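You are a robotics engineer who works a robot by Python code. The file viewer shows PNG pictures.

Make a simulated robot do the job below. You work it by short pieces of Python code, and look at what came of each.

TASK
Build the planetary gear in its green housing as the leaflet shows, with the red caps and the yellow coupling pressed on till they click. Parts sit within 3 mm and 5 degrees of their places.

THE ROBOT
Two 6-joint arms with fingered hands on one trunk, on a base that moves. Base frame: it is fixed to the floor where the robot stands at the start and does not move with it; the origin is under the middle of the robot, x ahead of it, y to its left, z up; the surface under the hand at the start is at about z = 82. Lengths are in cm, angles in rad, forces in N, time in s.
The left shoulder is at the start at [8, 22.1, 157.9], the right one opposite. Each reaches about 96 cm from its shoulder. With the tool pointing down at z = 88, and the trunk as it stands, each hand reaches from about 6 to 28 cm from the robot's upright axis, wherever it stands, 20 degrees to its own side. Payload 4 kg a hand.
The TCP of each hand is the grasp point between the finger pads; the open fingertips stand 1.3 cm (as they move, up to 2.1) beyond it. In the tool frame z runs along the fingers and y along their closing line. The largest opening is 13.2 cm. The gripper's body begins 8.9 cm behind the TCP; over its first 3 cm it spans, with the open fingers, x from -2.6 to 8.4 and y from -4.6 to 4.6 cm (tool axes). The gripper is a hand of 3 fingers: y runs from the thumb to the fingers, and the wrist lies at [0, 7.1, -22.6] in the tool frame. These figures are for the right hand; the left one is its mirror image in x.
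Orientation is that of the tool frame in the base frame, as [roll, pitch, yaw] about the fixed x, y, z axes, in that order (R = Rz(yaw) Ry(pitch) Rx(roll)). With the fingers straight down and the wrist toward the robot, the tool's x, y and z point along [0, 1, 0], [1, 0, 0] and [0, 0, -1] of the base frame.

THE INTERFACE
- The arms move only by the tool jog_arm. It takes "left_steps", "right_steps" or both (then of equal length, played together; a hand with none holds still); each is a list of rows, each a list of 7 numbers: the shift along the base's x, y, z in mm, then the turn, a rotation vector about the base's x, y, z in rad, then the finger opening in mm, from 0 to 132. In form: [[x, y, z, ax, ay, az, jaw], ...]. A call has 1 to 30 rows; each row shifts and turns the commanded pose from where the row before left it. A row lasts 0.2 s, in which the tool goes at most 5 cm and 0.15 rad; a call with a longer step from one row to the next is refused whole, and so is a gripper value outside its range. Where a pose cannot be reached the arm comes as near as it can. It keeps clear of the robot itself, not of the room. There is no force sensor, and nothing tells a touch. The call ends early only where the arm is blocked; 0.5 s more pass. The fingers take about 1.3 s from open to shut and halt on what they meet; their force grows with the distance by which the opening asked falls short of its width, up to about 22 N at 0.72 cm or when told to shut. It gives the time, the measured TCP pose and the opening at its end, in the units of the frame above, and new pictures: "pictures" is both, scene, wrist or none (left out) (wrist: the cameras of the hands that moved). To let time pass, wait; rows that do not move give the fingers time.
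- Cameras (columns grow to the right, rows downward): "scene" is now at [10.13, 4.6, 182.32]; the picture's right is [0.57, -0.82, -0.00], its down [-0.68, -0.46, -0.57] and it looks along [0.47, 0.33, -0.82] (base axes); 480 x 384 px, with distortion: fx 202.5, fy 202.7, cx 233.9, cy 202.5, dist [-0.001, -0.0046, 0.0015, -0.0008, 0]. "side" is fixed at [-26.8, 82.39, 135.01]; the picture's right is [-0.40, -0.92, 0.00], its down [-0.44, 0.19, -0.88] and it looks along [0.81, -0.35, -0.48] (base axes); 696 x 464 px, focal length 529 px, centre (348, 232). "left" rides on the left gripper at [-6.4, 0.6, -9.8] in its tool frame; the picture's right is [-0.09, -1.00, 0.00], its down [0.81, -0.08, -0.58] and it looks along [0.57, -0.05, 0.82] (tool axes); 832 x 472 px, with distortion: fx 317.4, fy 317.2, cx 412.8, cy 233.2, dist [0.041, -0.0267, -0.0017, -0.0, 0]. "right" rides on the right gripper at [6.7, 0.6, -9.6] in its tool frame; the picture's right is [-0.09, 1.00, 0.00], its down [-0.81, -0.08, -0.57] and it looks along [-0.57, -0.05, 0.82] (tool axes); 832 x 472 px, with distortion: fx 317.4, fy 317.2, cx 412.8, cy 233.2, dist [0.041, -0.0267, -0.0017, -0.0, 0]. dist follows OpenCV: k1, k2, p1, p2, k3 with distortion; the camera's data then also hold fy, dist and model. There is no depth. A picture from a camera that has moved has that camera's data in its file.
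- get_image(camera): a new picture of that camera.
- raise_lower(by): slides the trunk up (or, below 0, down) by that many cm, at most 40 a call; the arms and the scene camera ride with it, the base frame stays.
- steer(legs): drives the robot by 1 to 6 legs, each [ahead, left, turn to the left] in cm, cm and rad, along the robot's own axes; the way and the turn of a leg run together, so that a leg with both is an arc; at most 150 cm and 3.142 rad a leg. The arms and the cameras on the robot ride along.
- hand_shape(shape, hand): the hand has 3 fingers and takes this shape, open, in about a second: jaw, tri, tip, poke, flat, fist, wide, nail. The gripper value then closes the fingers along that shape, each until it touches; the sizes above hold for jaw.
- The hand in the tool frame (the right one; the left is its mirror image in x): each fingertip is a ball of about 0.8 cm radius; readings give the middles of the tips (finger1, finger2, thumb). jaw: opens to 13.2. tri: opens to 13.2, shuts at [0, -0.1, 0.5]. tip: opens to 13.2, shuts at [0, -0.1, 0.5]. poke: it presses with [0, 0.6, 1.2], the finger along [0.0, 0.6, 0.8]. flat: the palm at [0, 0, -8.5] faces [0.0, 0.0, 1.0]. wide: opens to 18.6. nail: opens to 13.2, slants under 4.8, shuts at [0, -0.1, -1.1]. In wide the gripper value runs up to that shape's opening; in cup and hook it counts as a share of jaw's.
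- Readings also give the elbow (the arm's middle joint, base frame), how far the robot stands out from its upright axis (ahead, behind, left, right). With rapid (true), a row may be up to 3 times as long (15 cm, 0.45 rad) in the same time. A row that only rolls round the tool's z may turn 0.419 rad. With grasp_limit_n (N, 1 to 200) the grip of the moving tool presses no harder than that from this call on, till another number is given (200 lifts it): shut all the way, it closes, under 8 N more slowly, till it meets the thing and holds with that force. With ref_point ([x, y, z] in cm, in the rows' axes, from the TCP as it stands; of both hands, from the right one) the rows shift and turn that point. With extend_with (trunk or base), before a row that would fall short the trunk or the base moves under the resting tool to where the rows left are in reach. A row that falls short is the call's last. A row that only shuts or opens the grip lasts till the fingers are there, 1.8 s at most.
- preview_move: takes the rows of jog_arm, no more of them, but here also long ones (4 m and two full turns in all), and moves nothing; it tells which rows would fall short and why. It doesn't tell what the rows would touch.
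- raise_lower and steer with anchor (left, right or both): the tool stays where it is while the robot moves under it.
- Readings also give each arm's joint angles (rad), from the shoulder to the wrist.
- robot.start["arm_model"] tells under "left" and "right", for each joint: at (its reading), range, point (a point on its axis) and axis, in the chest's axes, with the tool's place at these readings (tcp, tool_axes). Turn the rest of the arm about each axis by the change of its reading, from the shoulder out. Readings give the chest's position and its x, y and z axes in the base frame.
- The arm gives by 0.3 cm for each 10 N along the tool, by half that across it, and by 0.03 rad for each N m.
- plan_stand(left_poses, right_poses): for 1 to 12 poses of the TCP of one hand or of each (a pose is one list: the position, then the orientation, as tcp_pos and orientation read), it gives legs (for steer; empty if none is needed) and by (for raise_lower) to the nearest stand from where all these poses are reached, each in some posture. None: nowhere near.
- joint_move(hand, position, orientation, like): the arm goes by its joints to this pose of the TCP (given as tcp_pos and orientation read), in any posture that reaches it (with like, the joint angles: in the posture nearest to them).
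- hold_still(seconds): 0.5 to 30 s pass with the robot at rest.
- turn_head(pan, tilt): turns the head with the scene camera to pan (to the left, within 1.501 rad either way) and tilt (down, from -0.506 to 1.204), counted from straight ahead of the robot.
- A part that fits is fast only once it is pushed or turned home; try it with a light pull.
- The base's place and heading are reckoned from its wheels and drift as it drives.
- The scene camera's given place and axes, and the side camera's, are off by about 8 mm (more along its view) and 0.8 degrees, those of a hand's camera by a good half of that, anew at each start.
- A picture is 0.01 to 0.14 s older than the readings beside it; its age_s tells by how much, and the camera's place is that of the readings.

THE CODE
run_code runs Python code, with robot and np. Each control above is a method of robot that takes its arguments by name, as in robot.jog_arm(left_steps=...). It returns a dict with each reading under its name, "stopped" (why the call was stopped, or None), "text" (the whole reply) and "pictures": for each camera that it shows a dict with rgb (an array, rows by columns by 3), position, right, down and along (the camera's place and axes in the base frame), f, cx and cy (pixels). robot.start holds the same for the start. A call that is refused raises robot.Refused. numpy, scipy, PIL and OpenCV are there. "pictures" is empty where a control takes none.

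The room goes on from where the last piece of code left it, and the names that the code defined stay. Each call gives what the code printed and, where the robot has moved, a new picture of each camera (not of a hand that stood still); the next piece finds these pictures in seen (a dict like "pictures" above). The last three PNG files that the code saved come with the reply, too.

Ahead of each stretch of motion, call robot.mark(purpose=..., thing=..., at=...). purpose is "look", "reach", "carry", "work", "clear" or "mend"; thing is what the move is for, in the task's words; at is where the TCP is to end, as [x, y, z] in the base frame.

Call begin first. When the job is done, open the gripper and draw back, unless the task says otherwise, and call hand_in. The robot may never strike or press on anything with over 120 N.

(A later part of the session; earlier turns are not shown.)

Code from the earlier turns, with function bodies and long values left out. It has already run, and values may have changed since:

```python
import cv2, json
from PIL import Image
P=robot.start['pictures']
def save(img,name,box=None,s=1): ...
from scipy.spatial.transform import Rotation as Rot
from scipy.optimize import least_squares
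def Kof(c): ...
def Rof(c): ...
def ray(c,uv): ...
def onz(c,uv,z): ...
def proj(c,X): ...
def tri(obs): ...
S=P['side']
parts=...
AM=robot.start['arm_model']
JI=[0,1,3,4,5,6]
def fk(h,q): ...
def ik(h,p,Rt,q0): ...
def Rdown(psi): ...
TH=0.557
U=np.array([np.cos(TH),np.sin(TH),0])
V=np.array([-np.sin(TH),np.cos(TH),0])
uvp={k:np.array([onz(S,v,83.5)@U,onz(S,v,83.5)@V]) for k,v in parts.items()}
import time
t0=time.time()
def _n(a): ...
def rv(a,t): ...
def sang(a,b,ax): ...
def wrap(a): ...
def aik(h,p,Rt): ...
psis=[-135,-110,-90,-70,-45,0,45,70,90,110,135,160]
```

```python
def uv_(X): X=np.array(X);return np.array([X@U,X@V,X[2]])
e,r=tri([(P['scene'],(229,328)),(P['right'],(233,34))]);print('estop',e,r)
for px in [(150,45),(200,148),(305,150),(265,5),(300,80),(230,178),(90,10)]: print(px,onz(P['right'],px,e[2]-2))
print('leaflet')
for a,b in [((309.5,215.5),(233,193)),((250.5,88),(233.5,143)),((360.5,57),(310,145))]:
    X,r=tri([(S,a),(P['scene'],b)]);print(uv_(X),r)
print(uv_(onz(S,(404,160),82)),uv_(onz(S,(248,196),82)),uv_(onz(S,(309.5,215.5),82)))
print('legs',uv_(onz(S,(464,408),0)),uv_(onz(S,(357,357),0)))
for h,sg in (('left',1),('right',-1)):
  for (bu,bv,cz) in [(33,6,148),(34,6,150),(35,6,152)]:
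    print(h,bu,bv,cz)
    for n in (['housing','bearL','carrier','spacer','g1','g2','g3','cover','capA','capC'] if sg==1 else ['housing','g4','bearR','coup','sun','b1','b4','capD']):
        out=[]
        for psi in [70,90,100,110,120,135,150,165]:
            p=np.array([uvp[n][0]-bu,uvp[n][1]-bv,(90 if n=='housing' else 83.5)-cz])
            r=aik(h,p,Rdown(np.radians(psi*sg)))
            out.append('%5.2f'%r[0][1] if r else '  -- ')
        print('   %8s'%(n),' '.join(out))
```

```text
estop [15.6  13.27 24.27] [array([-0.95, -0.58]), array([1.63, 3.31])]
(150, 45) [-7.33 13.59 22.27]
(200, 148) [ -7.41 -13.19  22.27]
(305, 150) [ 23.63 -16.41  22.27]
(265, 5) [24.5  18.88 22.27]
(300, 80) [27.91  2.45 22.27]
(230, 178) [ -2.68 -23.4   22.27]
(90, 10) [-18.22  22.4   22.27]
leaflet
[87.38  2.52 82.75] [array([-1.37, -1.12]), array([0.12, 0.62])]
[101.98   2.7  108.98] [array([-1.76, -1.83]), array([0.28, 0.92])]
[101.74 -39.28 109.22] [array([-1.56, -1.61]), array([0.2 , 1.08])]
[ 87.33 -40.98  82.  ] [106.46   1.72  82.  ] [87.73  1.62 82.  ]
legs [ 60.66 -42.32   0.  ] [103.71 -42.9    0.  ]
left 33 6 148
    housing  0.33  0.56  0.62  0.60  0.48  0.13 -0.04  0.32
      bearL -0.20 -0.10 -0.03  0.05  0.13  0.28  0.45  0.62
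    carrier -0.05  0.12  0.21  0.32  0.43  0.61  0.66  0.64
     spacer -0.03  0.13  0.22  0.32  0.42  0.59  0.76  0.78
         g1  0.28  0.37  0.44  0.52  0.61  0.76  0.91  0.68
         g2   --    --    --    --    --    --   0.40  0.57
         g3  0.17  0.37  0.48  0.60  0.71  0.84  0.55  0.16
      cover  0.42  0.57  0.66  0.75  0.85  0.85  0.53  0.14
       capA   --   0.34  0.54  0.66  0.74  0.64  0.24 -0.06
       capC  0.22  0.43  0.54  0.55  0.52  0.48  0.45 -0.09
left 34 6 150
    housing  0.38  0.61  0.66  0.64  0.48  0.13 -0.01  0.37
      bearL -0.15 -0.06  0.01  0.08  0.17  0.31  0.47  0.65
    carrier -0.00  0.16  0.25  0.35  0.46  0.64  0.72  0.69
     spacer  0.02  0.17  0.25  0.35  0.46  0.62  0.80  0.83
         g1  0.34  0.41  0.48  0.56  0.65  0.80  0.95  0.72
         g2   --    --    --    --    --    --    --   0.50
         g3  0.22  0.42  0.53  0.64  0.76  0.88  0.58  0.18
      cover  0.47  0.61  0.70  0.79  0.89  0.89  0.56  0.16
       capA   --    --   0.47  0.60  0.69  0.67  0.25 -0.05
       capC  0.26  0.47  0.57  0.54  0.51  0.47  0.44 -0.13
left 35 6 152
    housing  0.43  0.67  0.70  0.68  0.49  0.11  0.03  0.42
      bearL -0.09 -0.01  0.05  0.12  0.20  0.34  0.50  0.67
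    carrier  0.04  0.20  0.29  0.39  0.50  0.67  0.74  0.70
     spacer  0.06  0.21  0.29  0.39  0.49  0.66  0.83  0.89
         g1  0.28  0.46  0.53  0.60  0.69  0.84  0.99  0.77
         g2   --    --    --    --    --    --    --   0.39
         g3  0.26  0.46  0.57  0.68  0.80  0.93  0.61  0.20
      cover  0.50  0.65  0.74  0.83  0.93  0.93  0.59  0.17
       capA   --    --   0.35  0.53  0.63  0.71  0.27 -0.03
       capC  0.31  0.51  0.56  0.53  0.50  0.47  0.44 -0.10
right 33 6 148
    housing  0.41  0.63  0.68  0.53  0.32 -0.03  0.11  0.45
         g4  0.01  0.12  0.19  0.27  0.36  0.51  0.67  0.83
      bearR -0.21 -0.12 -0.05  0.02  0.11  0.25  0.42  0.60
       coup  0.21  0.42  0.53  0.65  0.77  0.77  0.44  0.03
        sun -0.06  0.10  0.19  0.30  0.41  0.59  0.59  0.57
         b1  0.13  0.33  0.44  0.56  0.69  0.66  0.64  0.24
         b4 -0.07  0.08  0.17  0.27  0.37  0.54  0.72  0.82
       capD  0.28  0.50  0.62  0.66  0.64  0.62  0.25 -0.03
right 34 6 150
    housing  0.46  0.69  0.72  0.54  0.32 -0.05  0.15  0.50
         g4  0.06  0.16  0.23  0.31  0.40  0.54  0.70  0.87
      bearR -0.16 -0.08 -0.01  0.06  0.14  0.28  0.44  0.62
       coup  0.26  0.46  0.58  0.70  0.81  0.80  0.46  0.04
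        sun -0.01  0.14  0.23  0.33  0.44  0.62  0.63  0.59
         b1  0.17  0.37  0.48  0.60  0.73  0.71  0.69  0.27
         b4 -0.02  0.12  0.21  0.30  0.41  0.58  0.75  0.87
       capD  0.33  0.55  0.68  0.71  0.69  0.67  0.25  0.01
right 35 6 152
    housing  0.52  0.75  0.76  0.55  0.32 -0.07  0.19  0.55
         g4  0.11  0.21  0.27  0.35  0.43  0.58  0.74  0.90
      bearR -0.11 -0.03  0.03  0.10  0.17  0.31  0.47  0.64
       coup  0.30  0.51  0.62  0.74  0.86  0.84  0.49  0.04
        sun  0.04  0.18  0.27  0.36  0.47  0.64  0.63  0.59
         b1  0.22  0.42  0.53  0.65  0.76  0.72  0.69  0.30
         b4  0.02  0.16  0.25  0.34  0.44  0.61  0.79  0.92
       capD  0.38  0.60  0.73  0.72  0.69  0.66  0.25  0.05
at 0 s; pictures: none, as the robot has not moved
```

```python
def Rrpy(o): return Rot.from_euler('xyz',o).as_matrix()
ST={'r':robot.start}
LOG=[]
def pose(h,r=None):
    r=r or ST['r']; return np.array(r[h+'_tcp_pos'],float),Rrpy(r[h+'_orientation'])
def chest(r=None):
    r=r or ST['r']; return np.array(r['chest position']),np.array(r['chest axes']).T
CMD={h:[*pose(h),132.] for h in ('left','right')}
def sync(h): CMD[h][0],CMD[h][1]=pose(h)
def rows_from(h,poses):
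    p,R,_=CMD[h];out=[]
    for (p1,R1,j) in poses:
        out.append([float(x) for x in np.r_[(p1-p)*10,Rot.from_matrix(R1@R.T).as_rotvec(),j]]);p,R=p1,R1
    return out
def show(r,hs=('left','right')):
    print('t',r['time'],'stopped',r['stopped'],'chest',r['chest position'])
    for h in hs:
        p,R=pose(h,r)
        print(' ',h,p,'err',p-CMD[h][0],'rot',Rot.from_matrix(R@CMD[h][1].T).as_rotvec()*57.3,'w',r[h+'_width'],'q',r[h+'_joint angles'])
def run(L=None,Rr=None,quiet=False,**kw):
    d={}
    n=max(len(L or []),len(Rr or []))
    for h,ps in (('left',L),('right',Rr)):
        if ps:
            ps=list(ps)+[ps[-1]]*(n-len(ps)); d[h]=ps
    r=robot.jog_arm(**{h+'_steps':rows_from(h,ps) for h,ps in d.items()},**kw)
    for h,ps in d.items(): CMD[h]=[ps[-1][0].copy(),ps[-1][1].copy(),ps[-1][2]]
    ST['r']=r;LOG.append(r)
    if not quiet or r['stopped']: show(r,list(d))
    return r
def ease(n,a=0.25):
    t=(np.arange(n)+.5)/n; v=np.minimum(1,np.minimum(t,1-t)/a+0.15); s=np.cumsum(v);return s/s[-1]
def jpath(h,q0,q1,n,jaw):
    c,C=chest();p0,R0=CMD[h][:2];pf,Rf,_=fk(h,q0);dp=p0-(c+C@pf);out=[]
    for s in ease(n):
        p,R,_=fk(h,q0+(q1-q0)*s);out.append((c+C@p+dp*(1-s),C@R,CMD[h][2]+(jaw-CMD[h][2])*s))
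    return out
pl={}
for h,sg,xy in (('left',1,(28,44)),('right',-1,(26,-41))):
    q1=aik(h,np.array([*xy,108-158.]),Rdown(np.radians(145*sg)))[0][0];q0=np.array(ST['r'][h+'_joint angles'])
    pl[h]=jpath(h,q0,q1,24,60);print(h,q1)
    print(np.array([x[0] for x in pl[h]])[::3])
    rr=np.array(rows_from(h,pl[h]));print(np.linalg.norm(rr[:,:3],axis=1).max(),np.linalg.norm(rr[:,3:6],axis=1).max())
print(robot.preview_move(left_steps=rows_from('left',pl['left']),right_steps=rows_from('right',pl['right']))['text'])
```

```text
left [ 1.06 -0.18  0.    2.16  0.75 -1.94  1.77]
[[ 72.59  22.96 106.23]
 [ 70.51  28.49 105.53]
 [ 65.23  36.78 104.59]
 [ 58.    43.24 104.02]
 [ 49.82  47.14 103.93]
 [ 41.58  48.36 104.48]
 [ 34.09  47.14 105.8 ]
 [ 29.47  44.96 107.33]]
34.192401937231246 0.1377884171619175
right [ 1.06 -0.29  0.    2.25  0.75 -1.93  1.76]
[[ 59.35   7.87 105.88]
 [ 61.79   0.41 104.12]
 [ 62.46 -12.52 101.87]
 [ 58.85 -24.67 100.63]
 [ 51.88 -34.11 100.58]
 [ 43.01 -39.96 101.8 ]
 [ 33.86 -41.99 104.34]
 [ 27.86 -41.31 107.05]]
45.56759110140089 0.13218392866625728
every row is in reach
left fingertips at the last pose, as now bent (base frame): [[22.8, 49.3, 107.5], [21.4, 47.3, 107.5], [34.3, 39.8, 107.5]]
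right fingertips at the last pose, as now bent (base frame): [[20.7, -46.3, 107.7], [19.3, -44.3, 107.7], [32.2, -36.7, 107.7]]
at 0 s; pictures: scene, side
```

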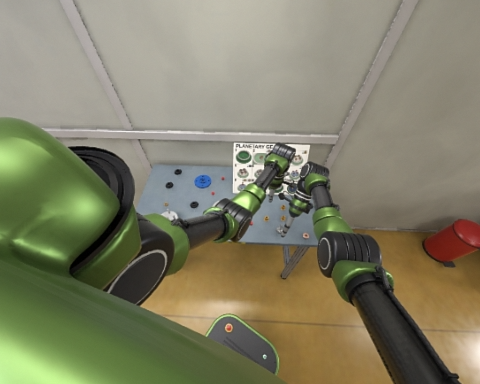

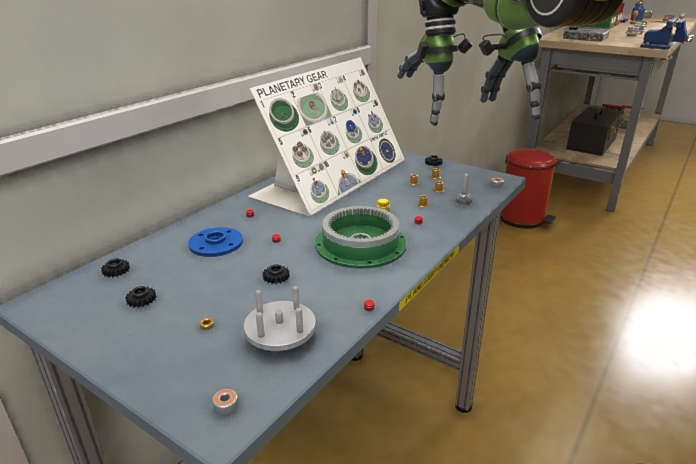

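```python
robot.mark(purpose='reach',thing='bearing',at=[26.5,76.5,100])
r=run(pl['left'],pl['right'],pictures='both')
pre=r
r=robot.steer(legs=[[32.3,15.4,0.557]]);ST['r']=r
print(r['text'])
```

```text
t 6.0 stopped None chest [0.2, -0.0, 157.93]
  left [ 28.1   44.21 107.88] err [-0.21  0.04  0.01] rot [-0.19  0.14 -0.02] w 6.01 q [1.068, -0.182, 0.0, 2.161, 0.756, -1.953, 1.768]
  right [ 26.12 -40.99 108.2 ] err [-0.2  -0.16  0.24] rot [-0.13  0.05  0.11] w 6.05 q [1.075, -0.286, 0.0, 2.258, 0.752, -1.95, 1.751]
time: 9.0
left_tcp_pos: [27.61, 75.93, 107.8]
left_orientation: [3.137, -0.006, -1.632]
left_width: 6.01
left_shape: jaw
left_fingertips: [[-1.17, 3.8, 0.49], [1.19, 3.77, 0.54], [0.0, -3.92, 0.38]]
left_joint angles: [1.068, -0.183, 0.0, 2.162, 0.756, -1.953, 1.768]
left_elbow: [22.01, 43.55, 120.6]
right_tcp_pos: [70.44, 2.18, 108.19]
right_orientation: [3.135, 0.0, -0.406]
right_width: 6.05
right_shape: jaw
right_fingertips: [[1.15, 3.79, 0.45], [-1.19, 3.82, 0.47], [0.01, -3.88, 0.4]]
right_joint angles: [1.077, -0.286, 0.0, 2.26, 0.752, -1.951, 1.751]
right_elbow: [39.14, 12.24, 121.07]
trunk travel left (down, up): [-83.2, 0.8]
robot x, y, heading: [26.32, 23.65, 0.547]
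stands out: [34.9, 29.0, 54.8, 51.4]
chest position: [26.84, 23.73, 157.86]
chest axes: [[0.8523, 0.5231, -0.0019], [-0.5231, 0.8523, -0.0008], [0.0012, 0.0016, 1.0]]
head pan, tilt: [0.6, 0.956]
at 9 s; pictures: scene, right, left, side
```

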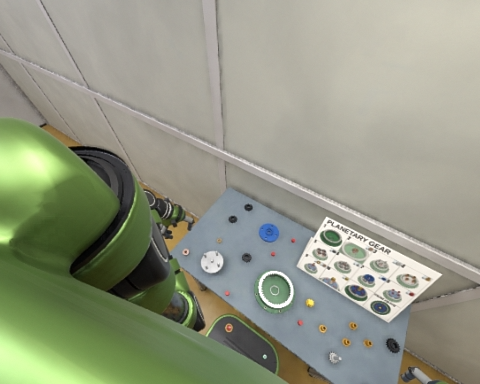

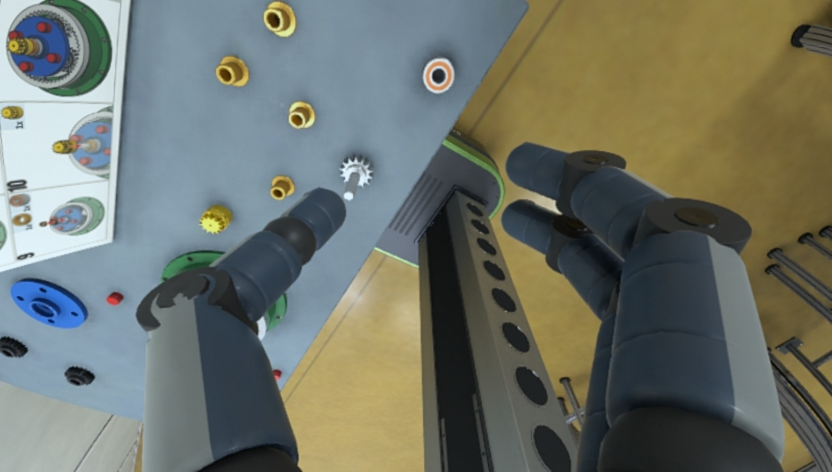

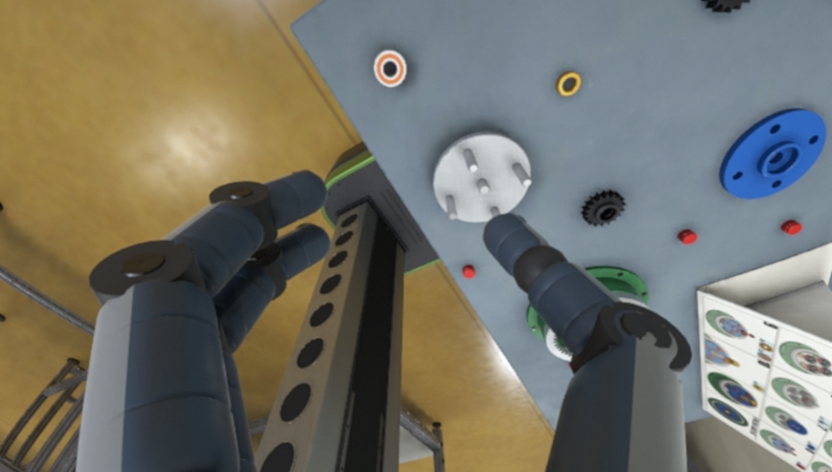

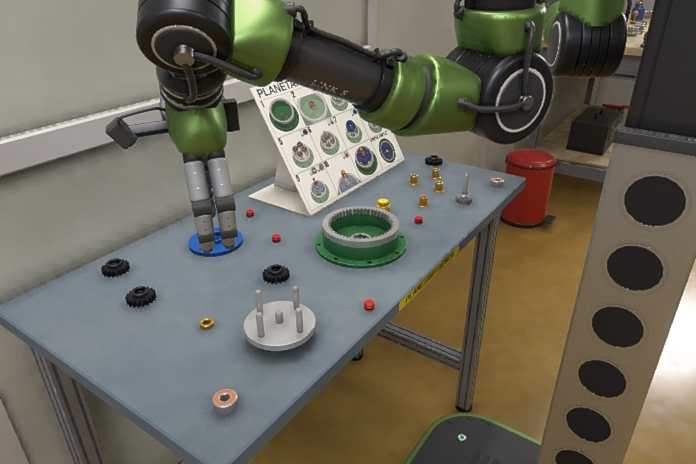

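```python
PICS={}
def snap(name,cams=('left','right')):
    out={}
    for c in cams:
        g=robot.get_image(camera=c)
        p=dict(g['pictures'][c]);p['cam']=c
        if c in('left','right'):
            rr=g if (c+'_tcp_pos') in g else ST['r']
            p['tcp'],p['Rt']=pose(c,rr);p['tips']=np.array(rr[c+'_fingertips']);p['w']=rr[c+'_width']
        PICS[name+'_'+c]=p;out[c]=p
    return out
g=robot.get_image(camera='left');print(g['text'])
snap('A',('left','right','scene','side'))
r=robot.raise_lower(by=-9);ST['r']=r
robot.mark(purpose='look',thing='green housing',at=list(r['left_tcp_pos']))
r=robot.turn_head(pan=0.0,tilt=1.15);ST['r']=r
print(r['text'])
snap('B',('left','right','scene','side'))
for h in('left','right'): sync(h)
save(PICS['B_right'],'a.png',(0,0,560,400),2.6)
save(PICS['B_left'],'b.png',(272,0,832,400),2.6)
save(PICS['B_scene'],'c.png',(100,80,400,300),5)
```

```text
taken
time: 12.0
left_tcp_pos: [27.64, 75.75, 98.9]
left_orientation: [3.137, -0.006, -1.632]
left_width: 6.01
left_shape: jaw
left_fingertips: [[-1.17, 3.8, 0.49], [1.19, 3.77, 0.54], [0.0, -3.92, 0.38]]
left_joint angles: [1.068, -0.183, 0.0, 2.164, 0.756, -1.953, 1.77]
left_elbow: [22.13, 43.04, 111.33]
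right_tcp_pos: [70.51, 2.07, 99.19]
right_orientation: [3.135, -0.002, -0.407]
right_width: 6.05
right_shape: jaw
right_fingertips: [[1.15, 3.79, 0.45], [-1.19, 3.82, 0.47], [0.01, -3.88, 0.4]]
right_joint angles: [1.079, -0.284, 0.0, 2.26, 0.752, -1.951, 1.751]
right_elbow: [39.04, 12.38, 112.06]
trunk travel left (down, up): [-74.2, 9.8]
robot x, y, heading: [26.31, 23.63, 0.547]
stands out: [34.7, 29.0, 54.7, 51.5]
chest position: [26.83, 23.58, 148.95]
chest axes: [[0.8523, 0.5231, -0.0008], [-0.5231, 0.8523, -0.0002], [0.0006, 0.0006, 1.0]]
head pan, tilt: [0.0, 1.15]
at 12 s; pictures: scene, right, left, side, a.png, b.png, c.png
```

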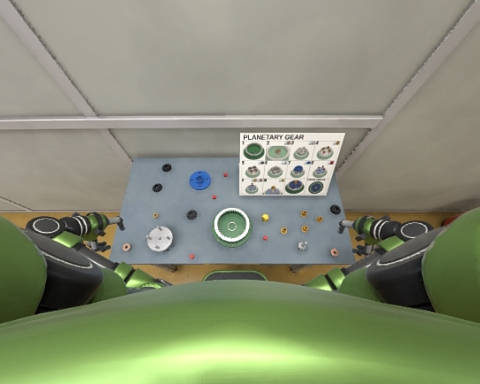

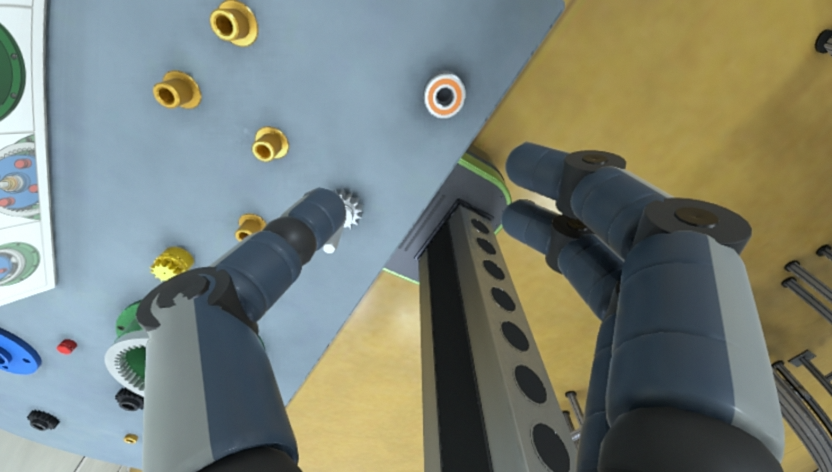

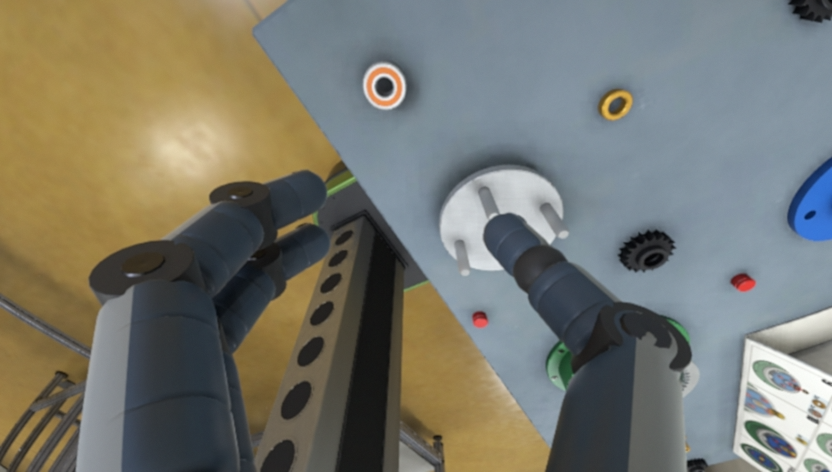

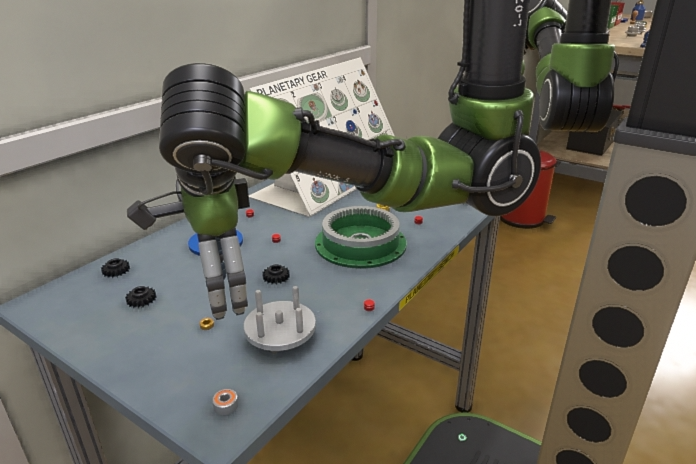

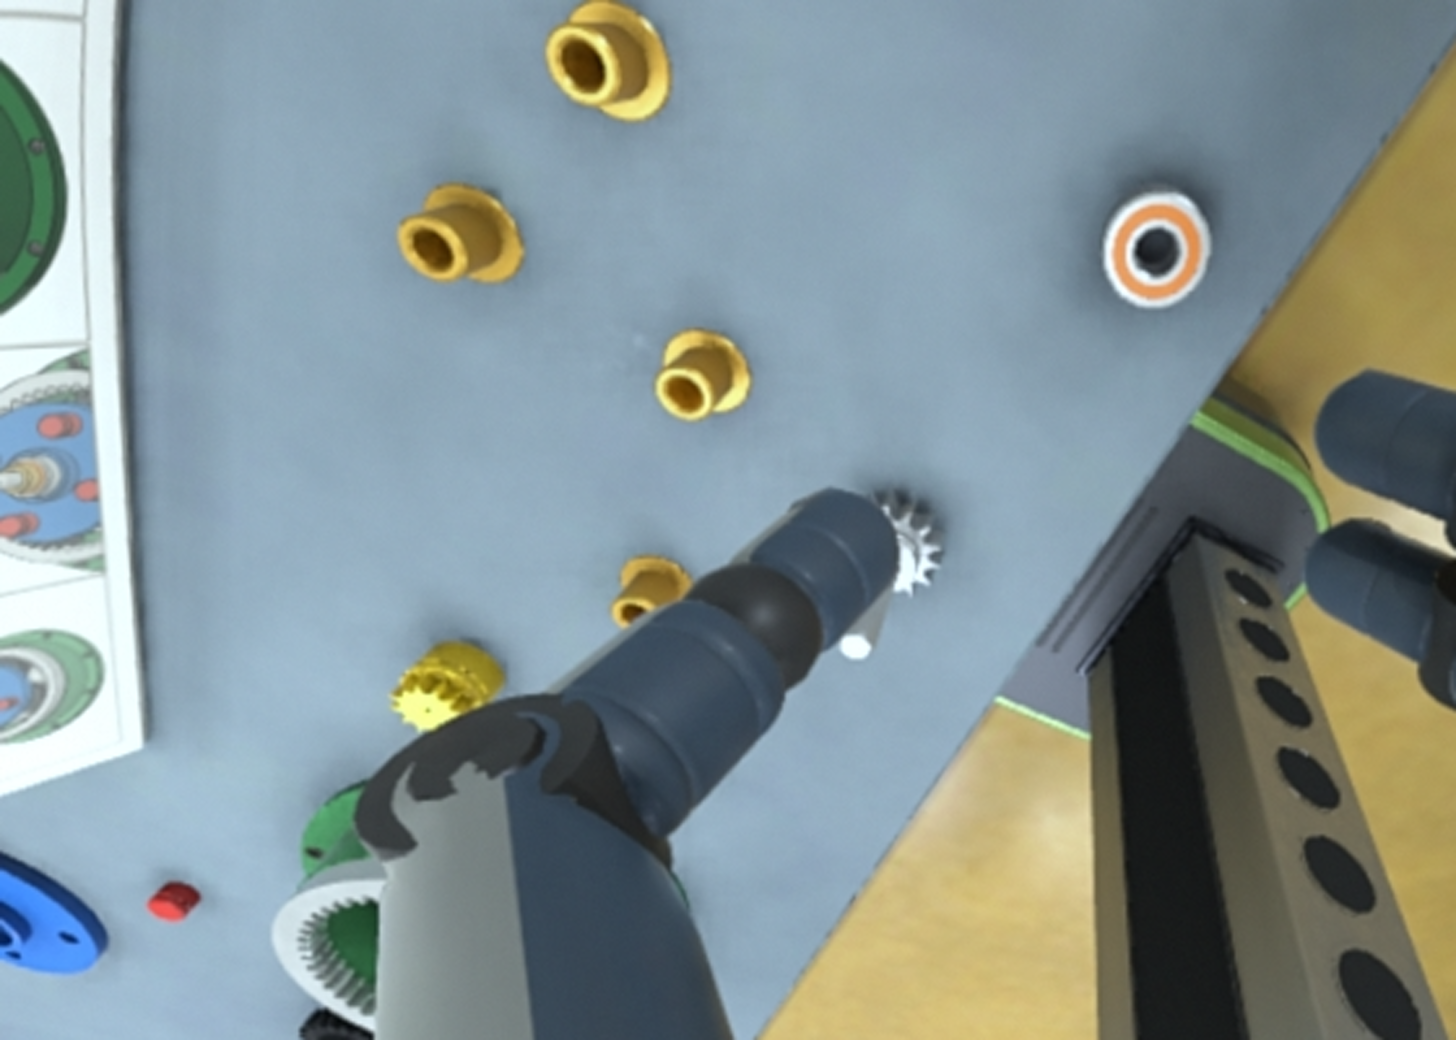

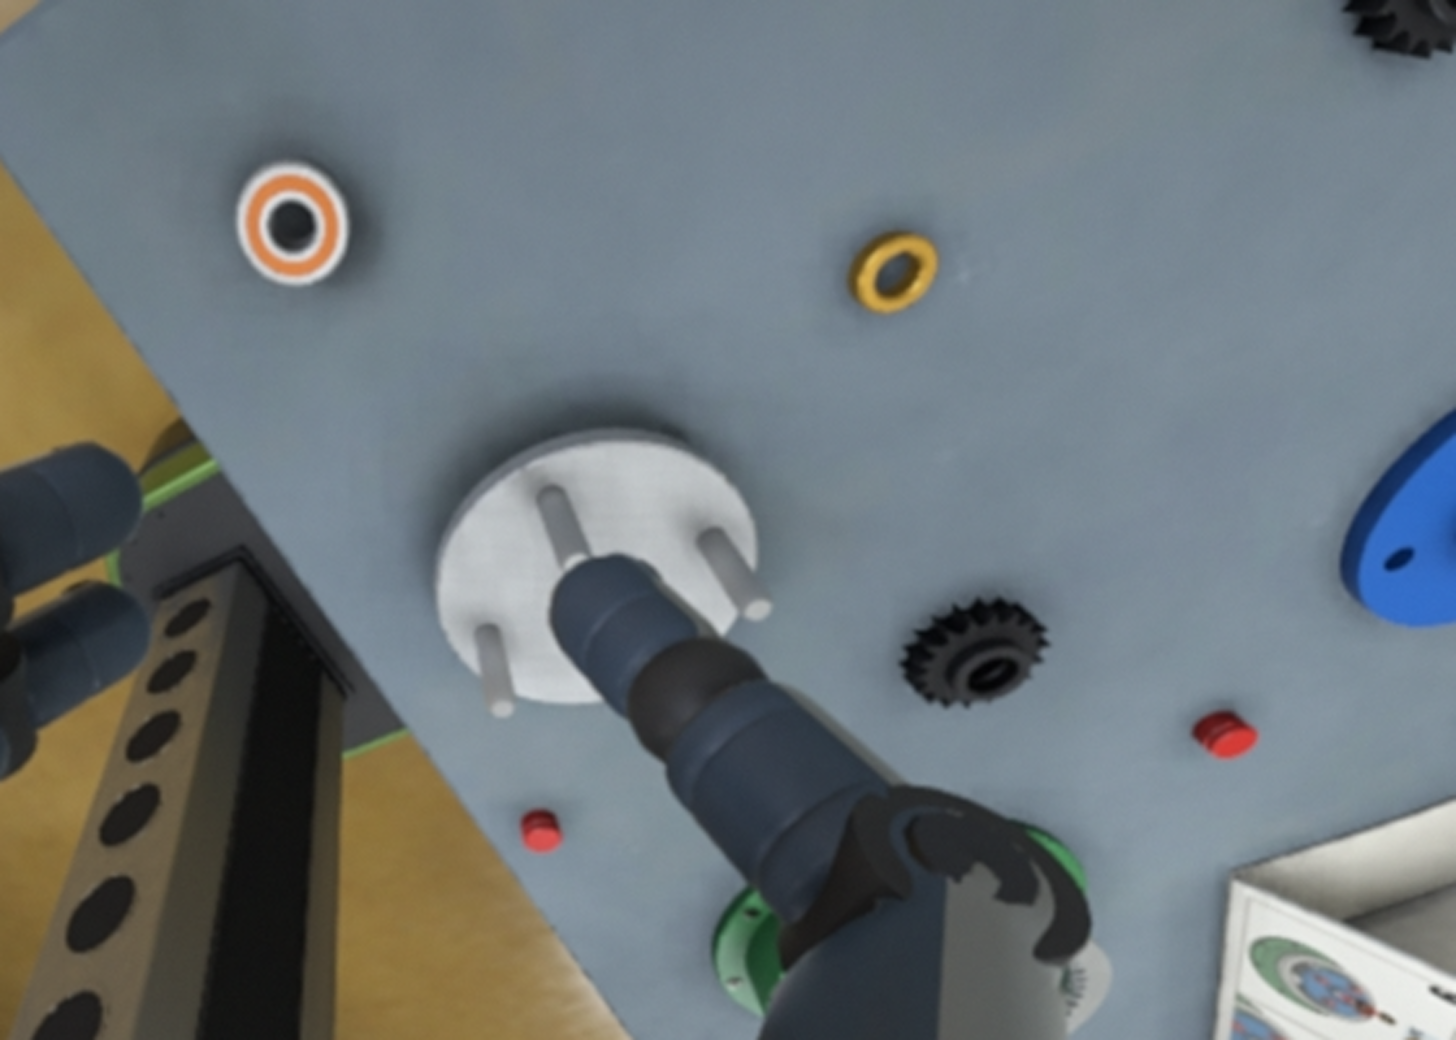

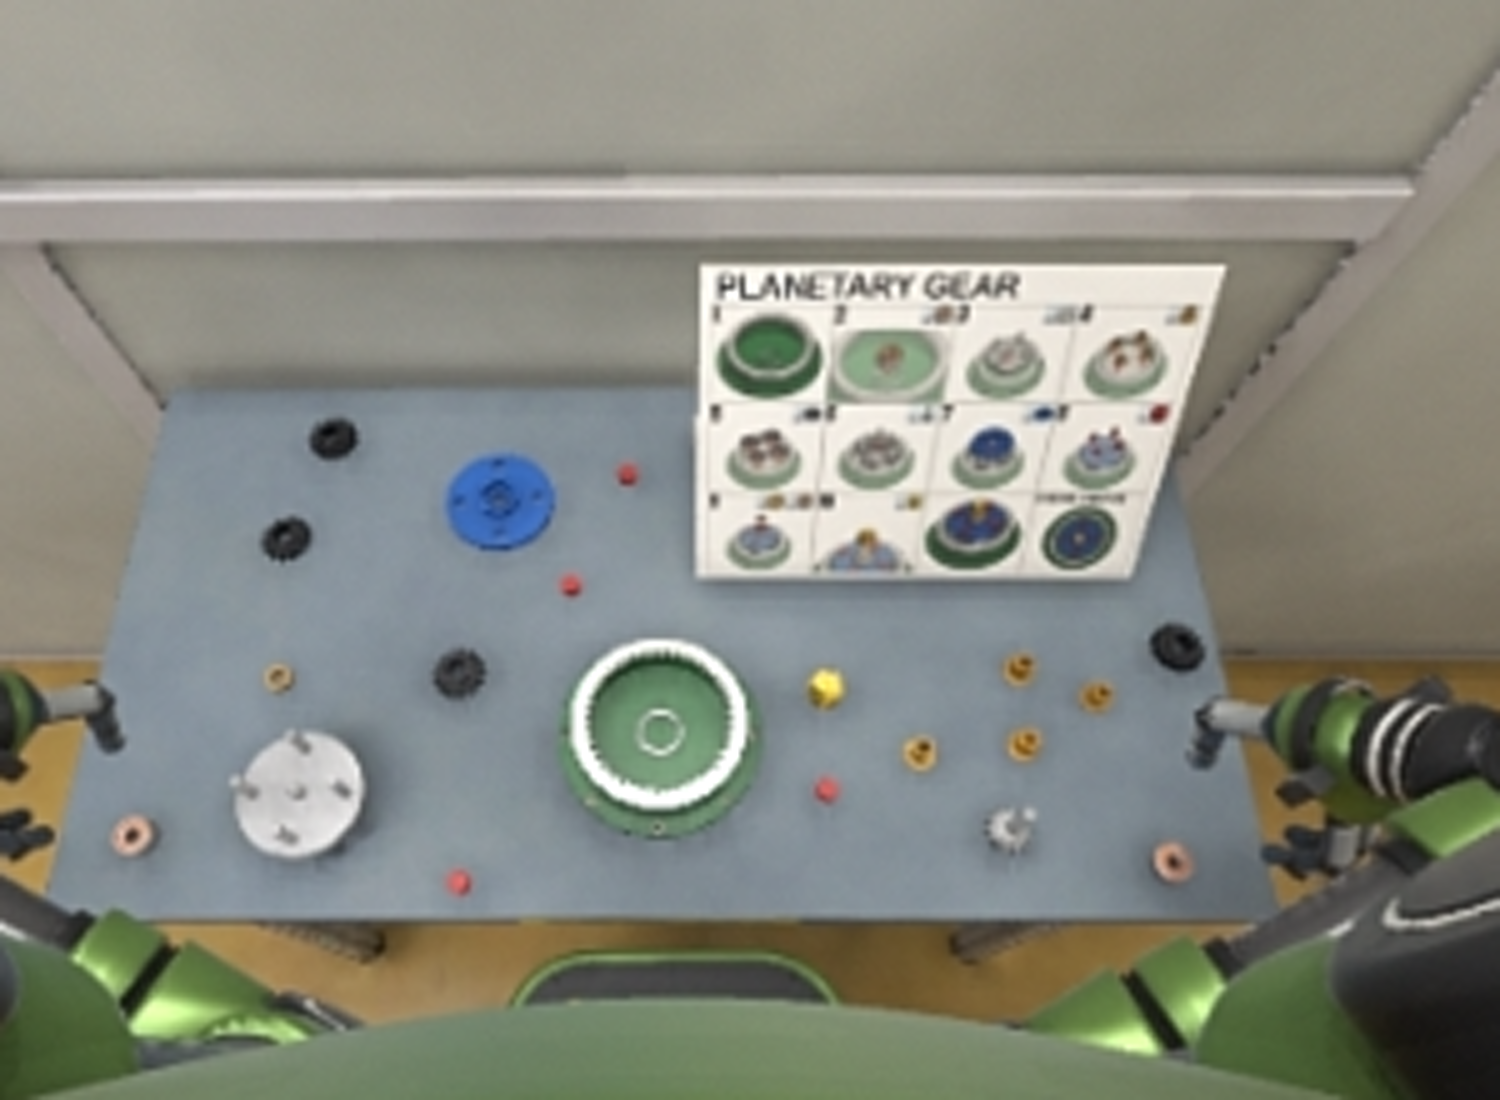

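```python
from scipy.ndimage import map_coordinates, gaussian_filter
for k,p in PICS.items():
    if 'tcp' in p: print(k,np.round(p['Rt'].T@(p['position']-p['tcp']),3).tolist(),np.round(Rof(p)@p['Rt'],4).tolist())
CAL={c:np.zeros(6) for c in('left','right','side','scene')}   # in camera axes: shift cm, rotvec
DP={}
def cal(p,x=None,dp=None):
    if isinstance(p,str): 
        if dp is None: dp=DP.get(p)
        p=PICS[p]
    x=CAL[p['cam']] if x is None else x
    R=Rof(p);q=dict(p);pos=p['position']+R.T@x[:3];R2=Rot.from_rotvec(x[3:]).as_matrix()@R
    if dp is not None:
        Rd=Rot.from_rotvec(dp[3:]).as_matrix();pos=p['tcp']+dp[:3]+Rd@(pos-p['tcp']);R2=R2@Rd.T
        q['tcp']=p['tcp']+dp[:3];q['Rt']=Rd@p['Rt']
    q['position']=pos;q['right'],q['down'],q['along']=R2
    return q
def circ(c,r,a=None):
    a=np.linspace(0,2*np.pi,72,endpoint=False) if a is None else a
    return np.array(c)+r*np.c_[np.cos(a),np.sin(a),0*a]
def chan(p,ch):
    im=p['rgb'].astype(float)
    if ch=='col': return im
    w={'g':(1/3,1/3,1/3),'rb':(1,0,-1),'br':(-1,0,1),'gr':(-1,1,0),'rg':(1,-1,0),'b':(0,0,1),'r':(1,0,0)}[ch]
    return (im@np.array(w))[...,None]
def edges(p,X,Xo,ch='g',pol=0,sp=3,minq=3):
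    im=chan(p,ch);u=proj(p,X);t=np.gradient(u,axis=0);n=np.c_[t[:,1],-t[:,0]];n/=np.linalg.norm(n,axis=1)[:,None]
    n*=np.sign(((proj(p,Xo)-u)*n).sum(1))[:,None]
    s=np.arange(-sp-1,sp+1.01,0.25);pts=u[:,None,:]+s[None,:,None]*n[:,None,:]
    pr=np.stack([map_coordinates(im[...,k],[pts[...,1],pts[...,0]],order=1,mode='nearest') for k in range(im.shape[2])],-1)
    g=gaussian_filter(pr,(0,2,0),order=(0,1,0),mode='nearest')*4
    g=np.linalg.norm(g,axis=2) if pol==0 else g[...,0]*pol
    i=g[:,4:-4].argmax(1)+4;k=np.arange(len(u));a,b,c=g[k,i-1],g[k,i],g[k,i+1]
    ok=(b>=a)&(b>=c)&(b>minq)&(u[:,0]>3)&(u[:,1]>3)&(u[:,0]<im.shape[1]-4)&(u[:,1]<im.shape[0]-4)
    d=s[i]+0.25*0.5*(a-c)/np.minimum(a-2*b+c,-1e-9)
    return (u+np.clip(d,-sp,sp)[:,None]*n)[ok]
def cres(p,E,c,r):
    X=onz(p,E,c[2]);d=X[:,:2]-c[:2];a=np.arctan2(d[:,1],d[:,0])
    u=proj(p,circ(c,r,a));t=proj(p,circ(c,r,a+1e-3))-u;t/=np.linalg.norm(t,axis=1)[:,None]
    return (E-u)[:,0]*t[:,1]-(E-u)[:,1]*t[:,0]
def fitc(p,c,r,ch='g',pol=0,sp=3,arc=None,fixr=False,minq=3,it=3):
    if isinstance(p,str): p=cal(p)
    c=np.array(c,float);a=np.linspace(0,2*np.pi,72,endpoint=False) if arc is None else np.radians(np.linspace(arc[0],arc[1],60))
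    for i in range(it):
        E=edges(p,circ(c,r,a),circ(c,r*1.05,a),ch,pol,sp if i==0 else min(sp,2),minq)
        f=lambda x:cres(p,E,np.array([x[0],x[1],c[2]]),r if fixr else x[2])
        s=least_squares(f,[c[0],c[1],r],loss='cauchy',f_scale=0.4);c[:2]=s.x[:2];r=r if fixr else s.x[2]
    e=f(s.x);ok=abs(e)<0.8
    return dict(c=c,r=r,E=E[ok],n=int(ok.sum()),rms=float(np.sqrt((e[ok]**2).mean())))
def pf(name,f): print(name,np.round(f['c'],3).tolist(),'r %.3f n %d rms %.2f'%(f['r'],f['n'],f['rms']))
def view(p,cen,half,s,circles=(),pts=(),dots=()):
    if isinstance(p,str): p=cal(p)
    u=proj(p,np.array(cen,float)) if len(cen)==3 else np.array(cen,float)
    hx,hy=(half,half) if np.isscalar(half) else half
    x0,y0=int(u[0]-hx),int(u[1]-hy)
    M=np.array([[s,0,-x0*s],[0,s,-y0*s]],float)
    im=cv2.warpAffine(p['rgb'],M,(int(2*hx*s),int(2*hy*s)),flags=cv2.INTER_CUBIC)
    T=lambda q:((np.array(q).reshape(-1,2)-[x0,y0])*s*8).round().astype(np.int32)
    cols=[(255,0,255),(0,255,0),(0,255,255),(255,255,0),(255,80,0),(80,80,255)]
    for i,(c,r) in enumerate(circles):
        for q in T(proj(p,circ(c,r,np.linspace(0,2*np.pi,48,endpoint=False)))): cv2.circle(im,tuple(map(int,q)),10,cols[i%6],-1,cv2.LINE_AA,3)
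    for X in pts:
        for q in T(proj(p,np.array(X,float))): cv2.circle(im,tuple(map(int,q)),20,(255,0,0),-1,cv2.LINE_AA,3)
    for E in dots:
        for q in T(E): cv2.circle(im,tuple(map(int,q)),10,(255,0,0),-1,cv2.LINE_AA,3)
    st=10 if max(hx,hy)<70 else 20 if max(hx,hy)<150 else 50
    for x in range((x0//st+1)*st,int(x0+2*hx),st): cv2.line(im,(int((x-x0)*s),0),(int((x-x0)*s),6),(255,255,0),1);cv2.putText(im,str(x),(int((x-x0)*s)-12,18),0,0.38,(255,255,0),1)
    for y in range((y0//st+1)*st,int(y0+2*hy),st): cv2.line(im,(0,int((y-y0)*s)),(6,int((y-y0)*s)),(255,255,0),1);cv2.putText(im,str(y),(8,int((y-y0)*s)+4),0,0.38,(255,255,0),1)
    return im
def sheet(ims,name,cols=3):
    h=max(i.shape[0] for i in ims);w=max(i.shape[1] for i in ims);rows=-(-len(ims)//cols);cols=min(cols,len(ims))
    o=np.zeros((rows*h,cols*w,3),np.uint8)
    for k,i in enumerate(ims): o[k//cols*h:k//cols*h+i.shape[0],k%cols*w:k%cols*w+i.shape[1]]=i
    Image.fromarray(o).save(name)
PICS['S0_side']=dict(P['side'],cam='side')
ims=[]
for k,uv in (('A_left',(390,68)),('B_left',(384,86)),('A_right',(438,75)),('B_right',(444,95))):
    f=fitc(k,onz(cal(k),uv,83.5),1.15,'rb',-1,sp=3);pf(k,f)
    g=fitc(k,f['c'],1.5,'g',-1,sp=2);pf(k,g)
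    ims.append(view(k,uv,30,7,[(f['c'],f['r']),(g['c'],g['r'])]))
ims.append(view('S0_side',(225,400),30,7));ims.append(view('S0_side',(497,181),30,7))
sheet(ims,'a.png')
sheet([view('S0_side',(280,322),55,7),view('S0_side',(361,238),55,7)],'b.png')
sheet([np.rot90(view('A_right',(60,200),(60,50),8),-1),np.rot90(view('A_right',(60,60),(60,50),8),-1)],'c.png')
```

```text
A_left [-6.278, 0.463, -9.766] [[-0.0937, -0.9956, 0.0002], [0.813, -0.0765, -0.5774], [0.5748, -0.054, 0.8165]]
A_right [6.713, 0.639, -9.566] [[-0.0938, 0.9956, -0.002], [-0.8142, -0.078, -0.5754], [-0.573, -0.0524, 0.818]]
B_left [-6.387, 0.48, -9.686] [[-0.0929, -0.9957, -0.0014], [0.8147, -0.0751, -0.5751], [0.5725, -0.0546, 0.8181]]
B_right [6.565, 0.52, -9.654] [[-0.0933, 0.9957, 0.0025], [-0.8141, -0.0747, -0.5758], [-0.5732, -0.0558, 0.8176]]
A_left [25.36, 77.147, 83.5] r 1.280 n 72 rms 0.08
A_left [25.365, 77.153, 83.5] r 1.555 n 72 rms 0.11
B_left [25.571, 77.33, 83.5] r 1.271 n 72 rms 0.06
B_left [25.577, 77.331, 83.5] r 1.535 n 72 rms 0.14
A_right [70.312, -0.834, 83.5] r 1.255 n 72 rms 0.06
A_right [70.322, -0.842, 83.5] r 1.521 n 70 rms 0.20
B_right [70.46, -0.521, 83.5] r 1.248 n 72 rms 0.06
B_right [70.472, -0.535, 83.5] r 1.513 n 67 rms 0.23
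at 12 s; pictures: a.png, b.png, c.png
```

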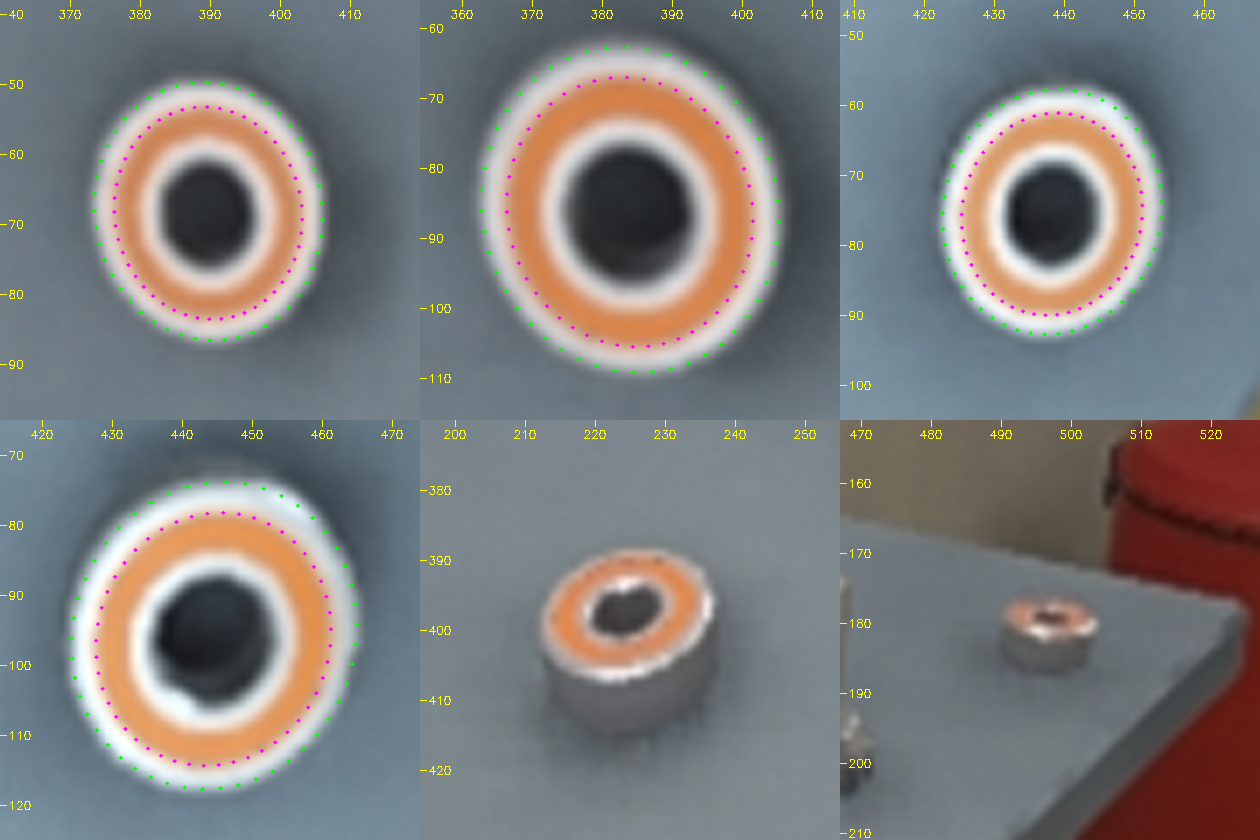

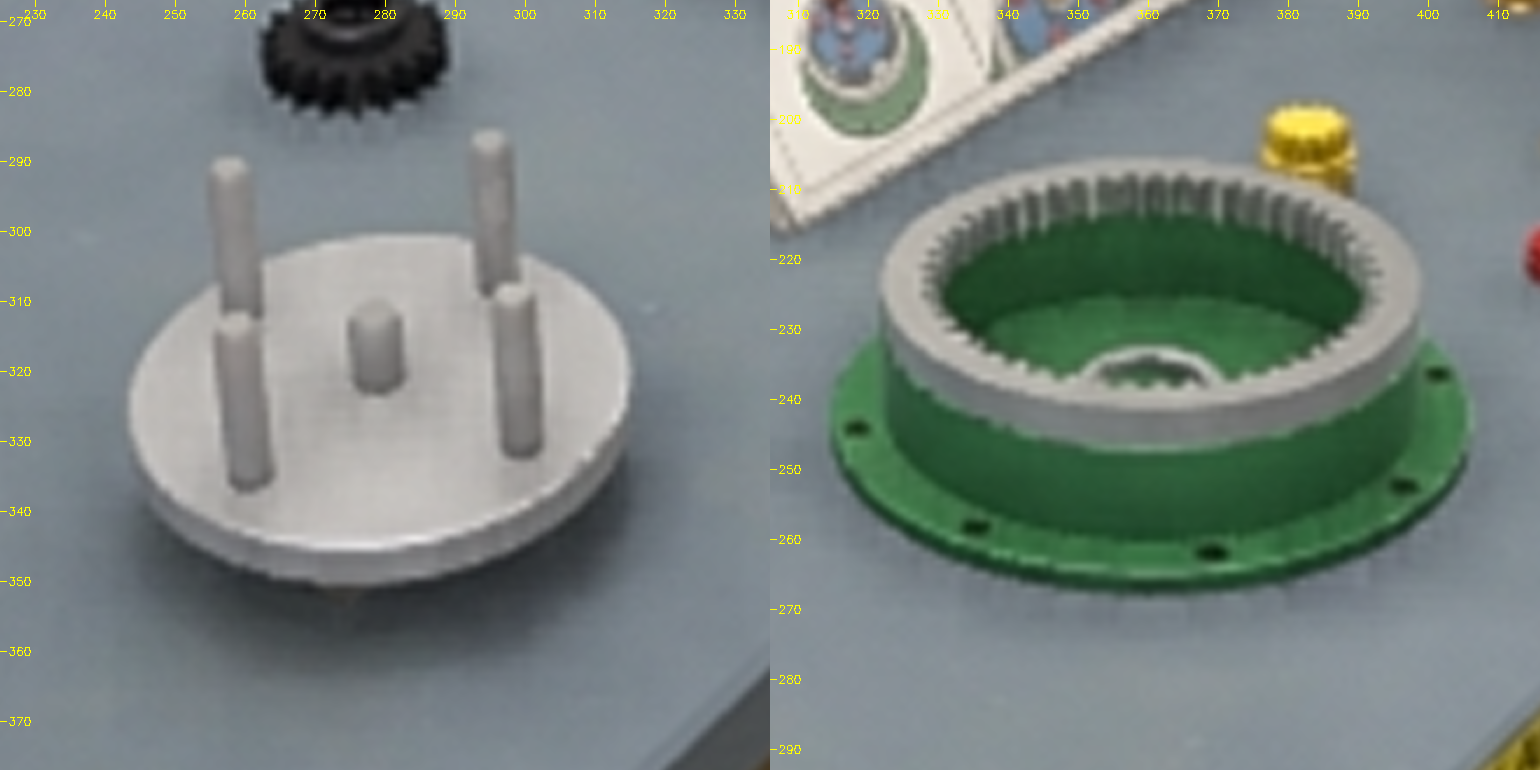

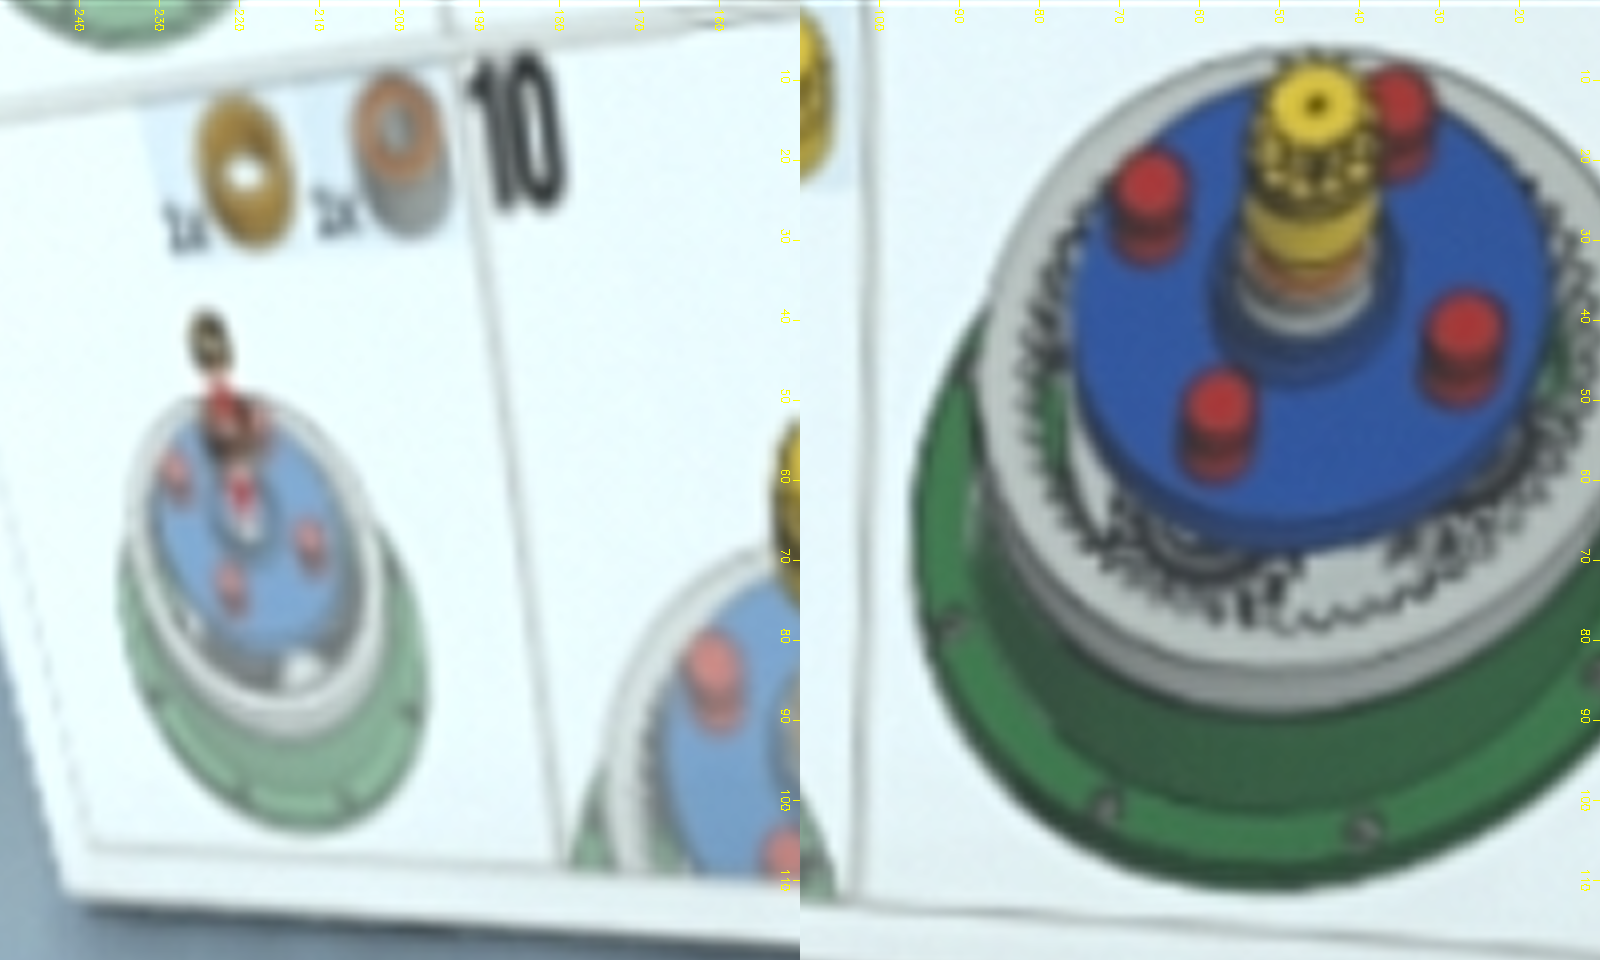

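```python
sc=lambda x,y:(100+x/5-.4,80+y/5-.4)
sd=lambda x,y:(80+x/3-.33,140+y/3-.33)
PT={
'A_left':dict(bearL=(389.6,68.3),spacer=(569,83),capB=(688,238),capA=(793,228),capC=(469,272),cover=(780,160),tcL=(291,26),cpin=(484,187),leaf=(697,290)),
'B_left':dict(bearL=(384.5,86),spacer=(616,104),capB=(745,284),capC=(481,320),tcL=(253,33),leaf=(745,337)),
'A_right':dict(bearR=(437.5,75.5),b4=(273,18),b3=(225,73),b2=(297,118),b1=(279,191),sun=(348,196),coup=(211,225),capB=(114,299),cover=(42,309),tcR=(528,8),leaf=(111,242)),
'B_right':dict(bearR=(444.5,96),b4=(224,25),b3=(165,95),b2=(263,151),b1=(243,235),sun=(329,248),coup=(165,273),capB=(66,348),leaf=(55,288)),
'S0_side':dict(bearL=(224.5,397.5),bearR=(497,179.3),spacer=sd(380,546),capA=sd(509,214),capB=sd(588,289),capC=sd(868,488),capD=sd(1015,235),cover=sd(405,285),cpin=(278.7,311.5),leaf=sd(691,227),b1=sd(1029,169),b2=sd(1076,127),b3=sd(1001,105),b4=sd(1067,88),sun=sd(1158,103),coup=(382.7,200.5)),
'B_scene':dict(bearL=sc(132,835),bearR=sc(1172,862),spacer=sc(278,678),capA=sc(627,473),capB=sc(570,585),capC=sc(458,882),capD=sc(827,789),cover=sc(499,497),leaf=sc(697,577),b1=sc(924,748),b2=sc(1028,741),b3=sc(1023,663),b4=sc(1102,692),sun=sc(1030,814),coup=sc(828,683))}
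names=sorted({n for d in PT.values() for n in d if sum(n in e for e in PT.values())>1})
X0={n:tri([(PICS[k],d[n]) for k,d in PT.items() if n in d])[0] for n in names}
cams=['left','right','side','scene']
SIG={'left':np.r_[[.25]*3,[.005]*3],'right':np.r_[[.25]*3,[.005]*3],'side':np.r_[[1.]*3,[.015]*3],'scene':np.r_[[.6]*3,[.01]*3]}
def f(x):
    out=[x[6*i:6*i+6]/SIG[c] for i,c in enumerate(cams)]
    for k,d in PT.items():
        i=cams.index(PICS[k]['cam']);c=cal(PICS[k],x[6*i:6*i+6]);ns=[n for n in d if n in X0]
        out.append(((proj(c,np.array([x[24+3*names.index(n):][:3] for n in ns]))-np.array([d[n] for n in ns]))/0.6).ravel())
    return np.concatenate(out)
s=least_squares(f,np.r_[np.zeros(24),np.concatenate([X0[n] for n in names])],loss='soft_l1')
for i,c in enumerate(cams): CAL[c]=s.x[6*i:6*i+6];print(c,CAL[c][:3],CAL[c][3:]*57.3)
LM={n:s.x[24+3*i:][:3] for i,n in enumerate(names)}
for n in names: print(n,LM[n])
print(np.sqrt((f(s.x)[24:]**2).mean())*.6)
```

```text
left [-0.    0.35 -0.35] [-0.57 -1.05 -0.42]
right [-0.07 -0.05  0.17] [0.23 0.98 1.05]
side [-0.21  0.92  0.29] [-0.57  0.18 -0.99]
scene [0.28 0.38 0.38] [ 0.04 -0.1  -0.35]
b1 [68.61 22.21 84.19]
b2 [73.98 14.53 84.28]
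b3 [80.37 17.73 84.42]
b4 [81.39 10.69 84.42]
bearL [26.06 77.47 83.53]
bearR [70.71  0.07 83.55]
capA [79.25 60.35 83.8 ]
capB [65.81 58.34 83.55]
capC [37.53 51.14 83.08]
capD [60.99 27.93 83.14]
coup [68.97 32.28 84.85]
cover [70.08 69.75 84.35]
cpin [36.34 66.74 86.92]
leaf [72.88 48.43 83.11]
spacer [44.06 76.58 82.92]
sun [65.97 12.77 88.89]
tcL [16.67 80.29 81.77]
0.5114161991061199
at 12 s; pictures: none, as the robot has not moved
```

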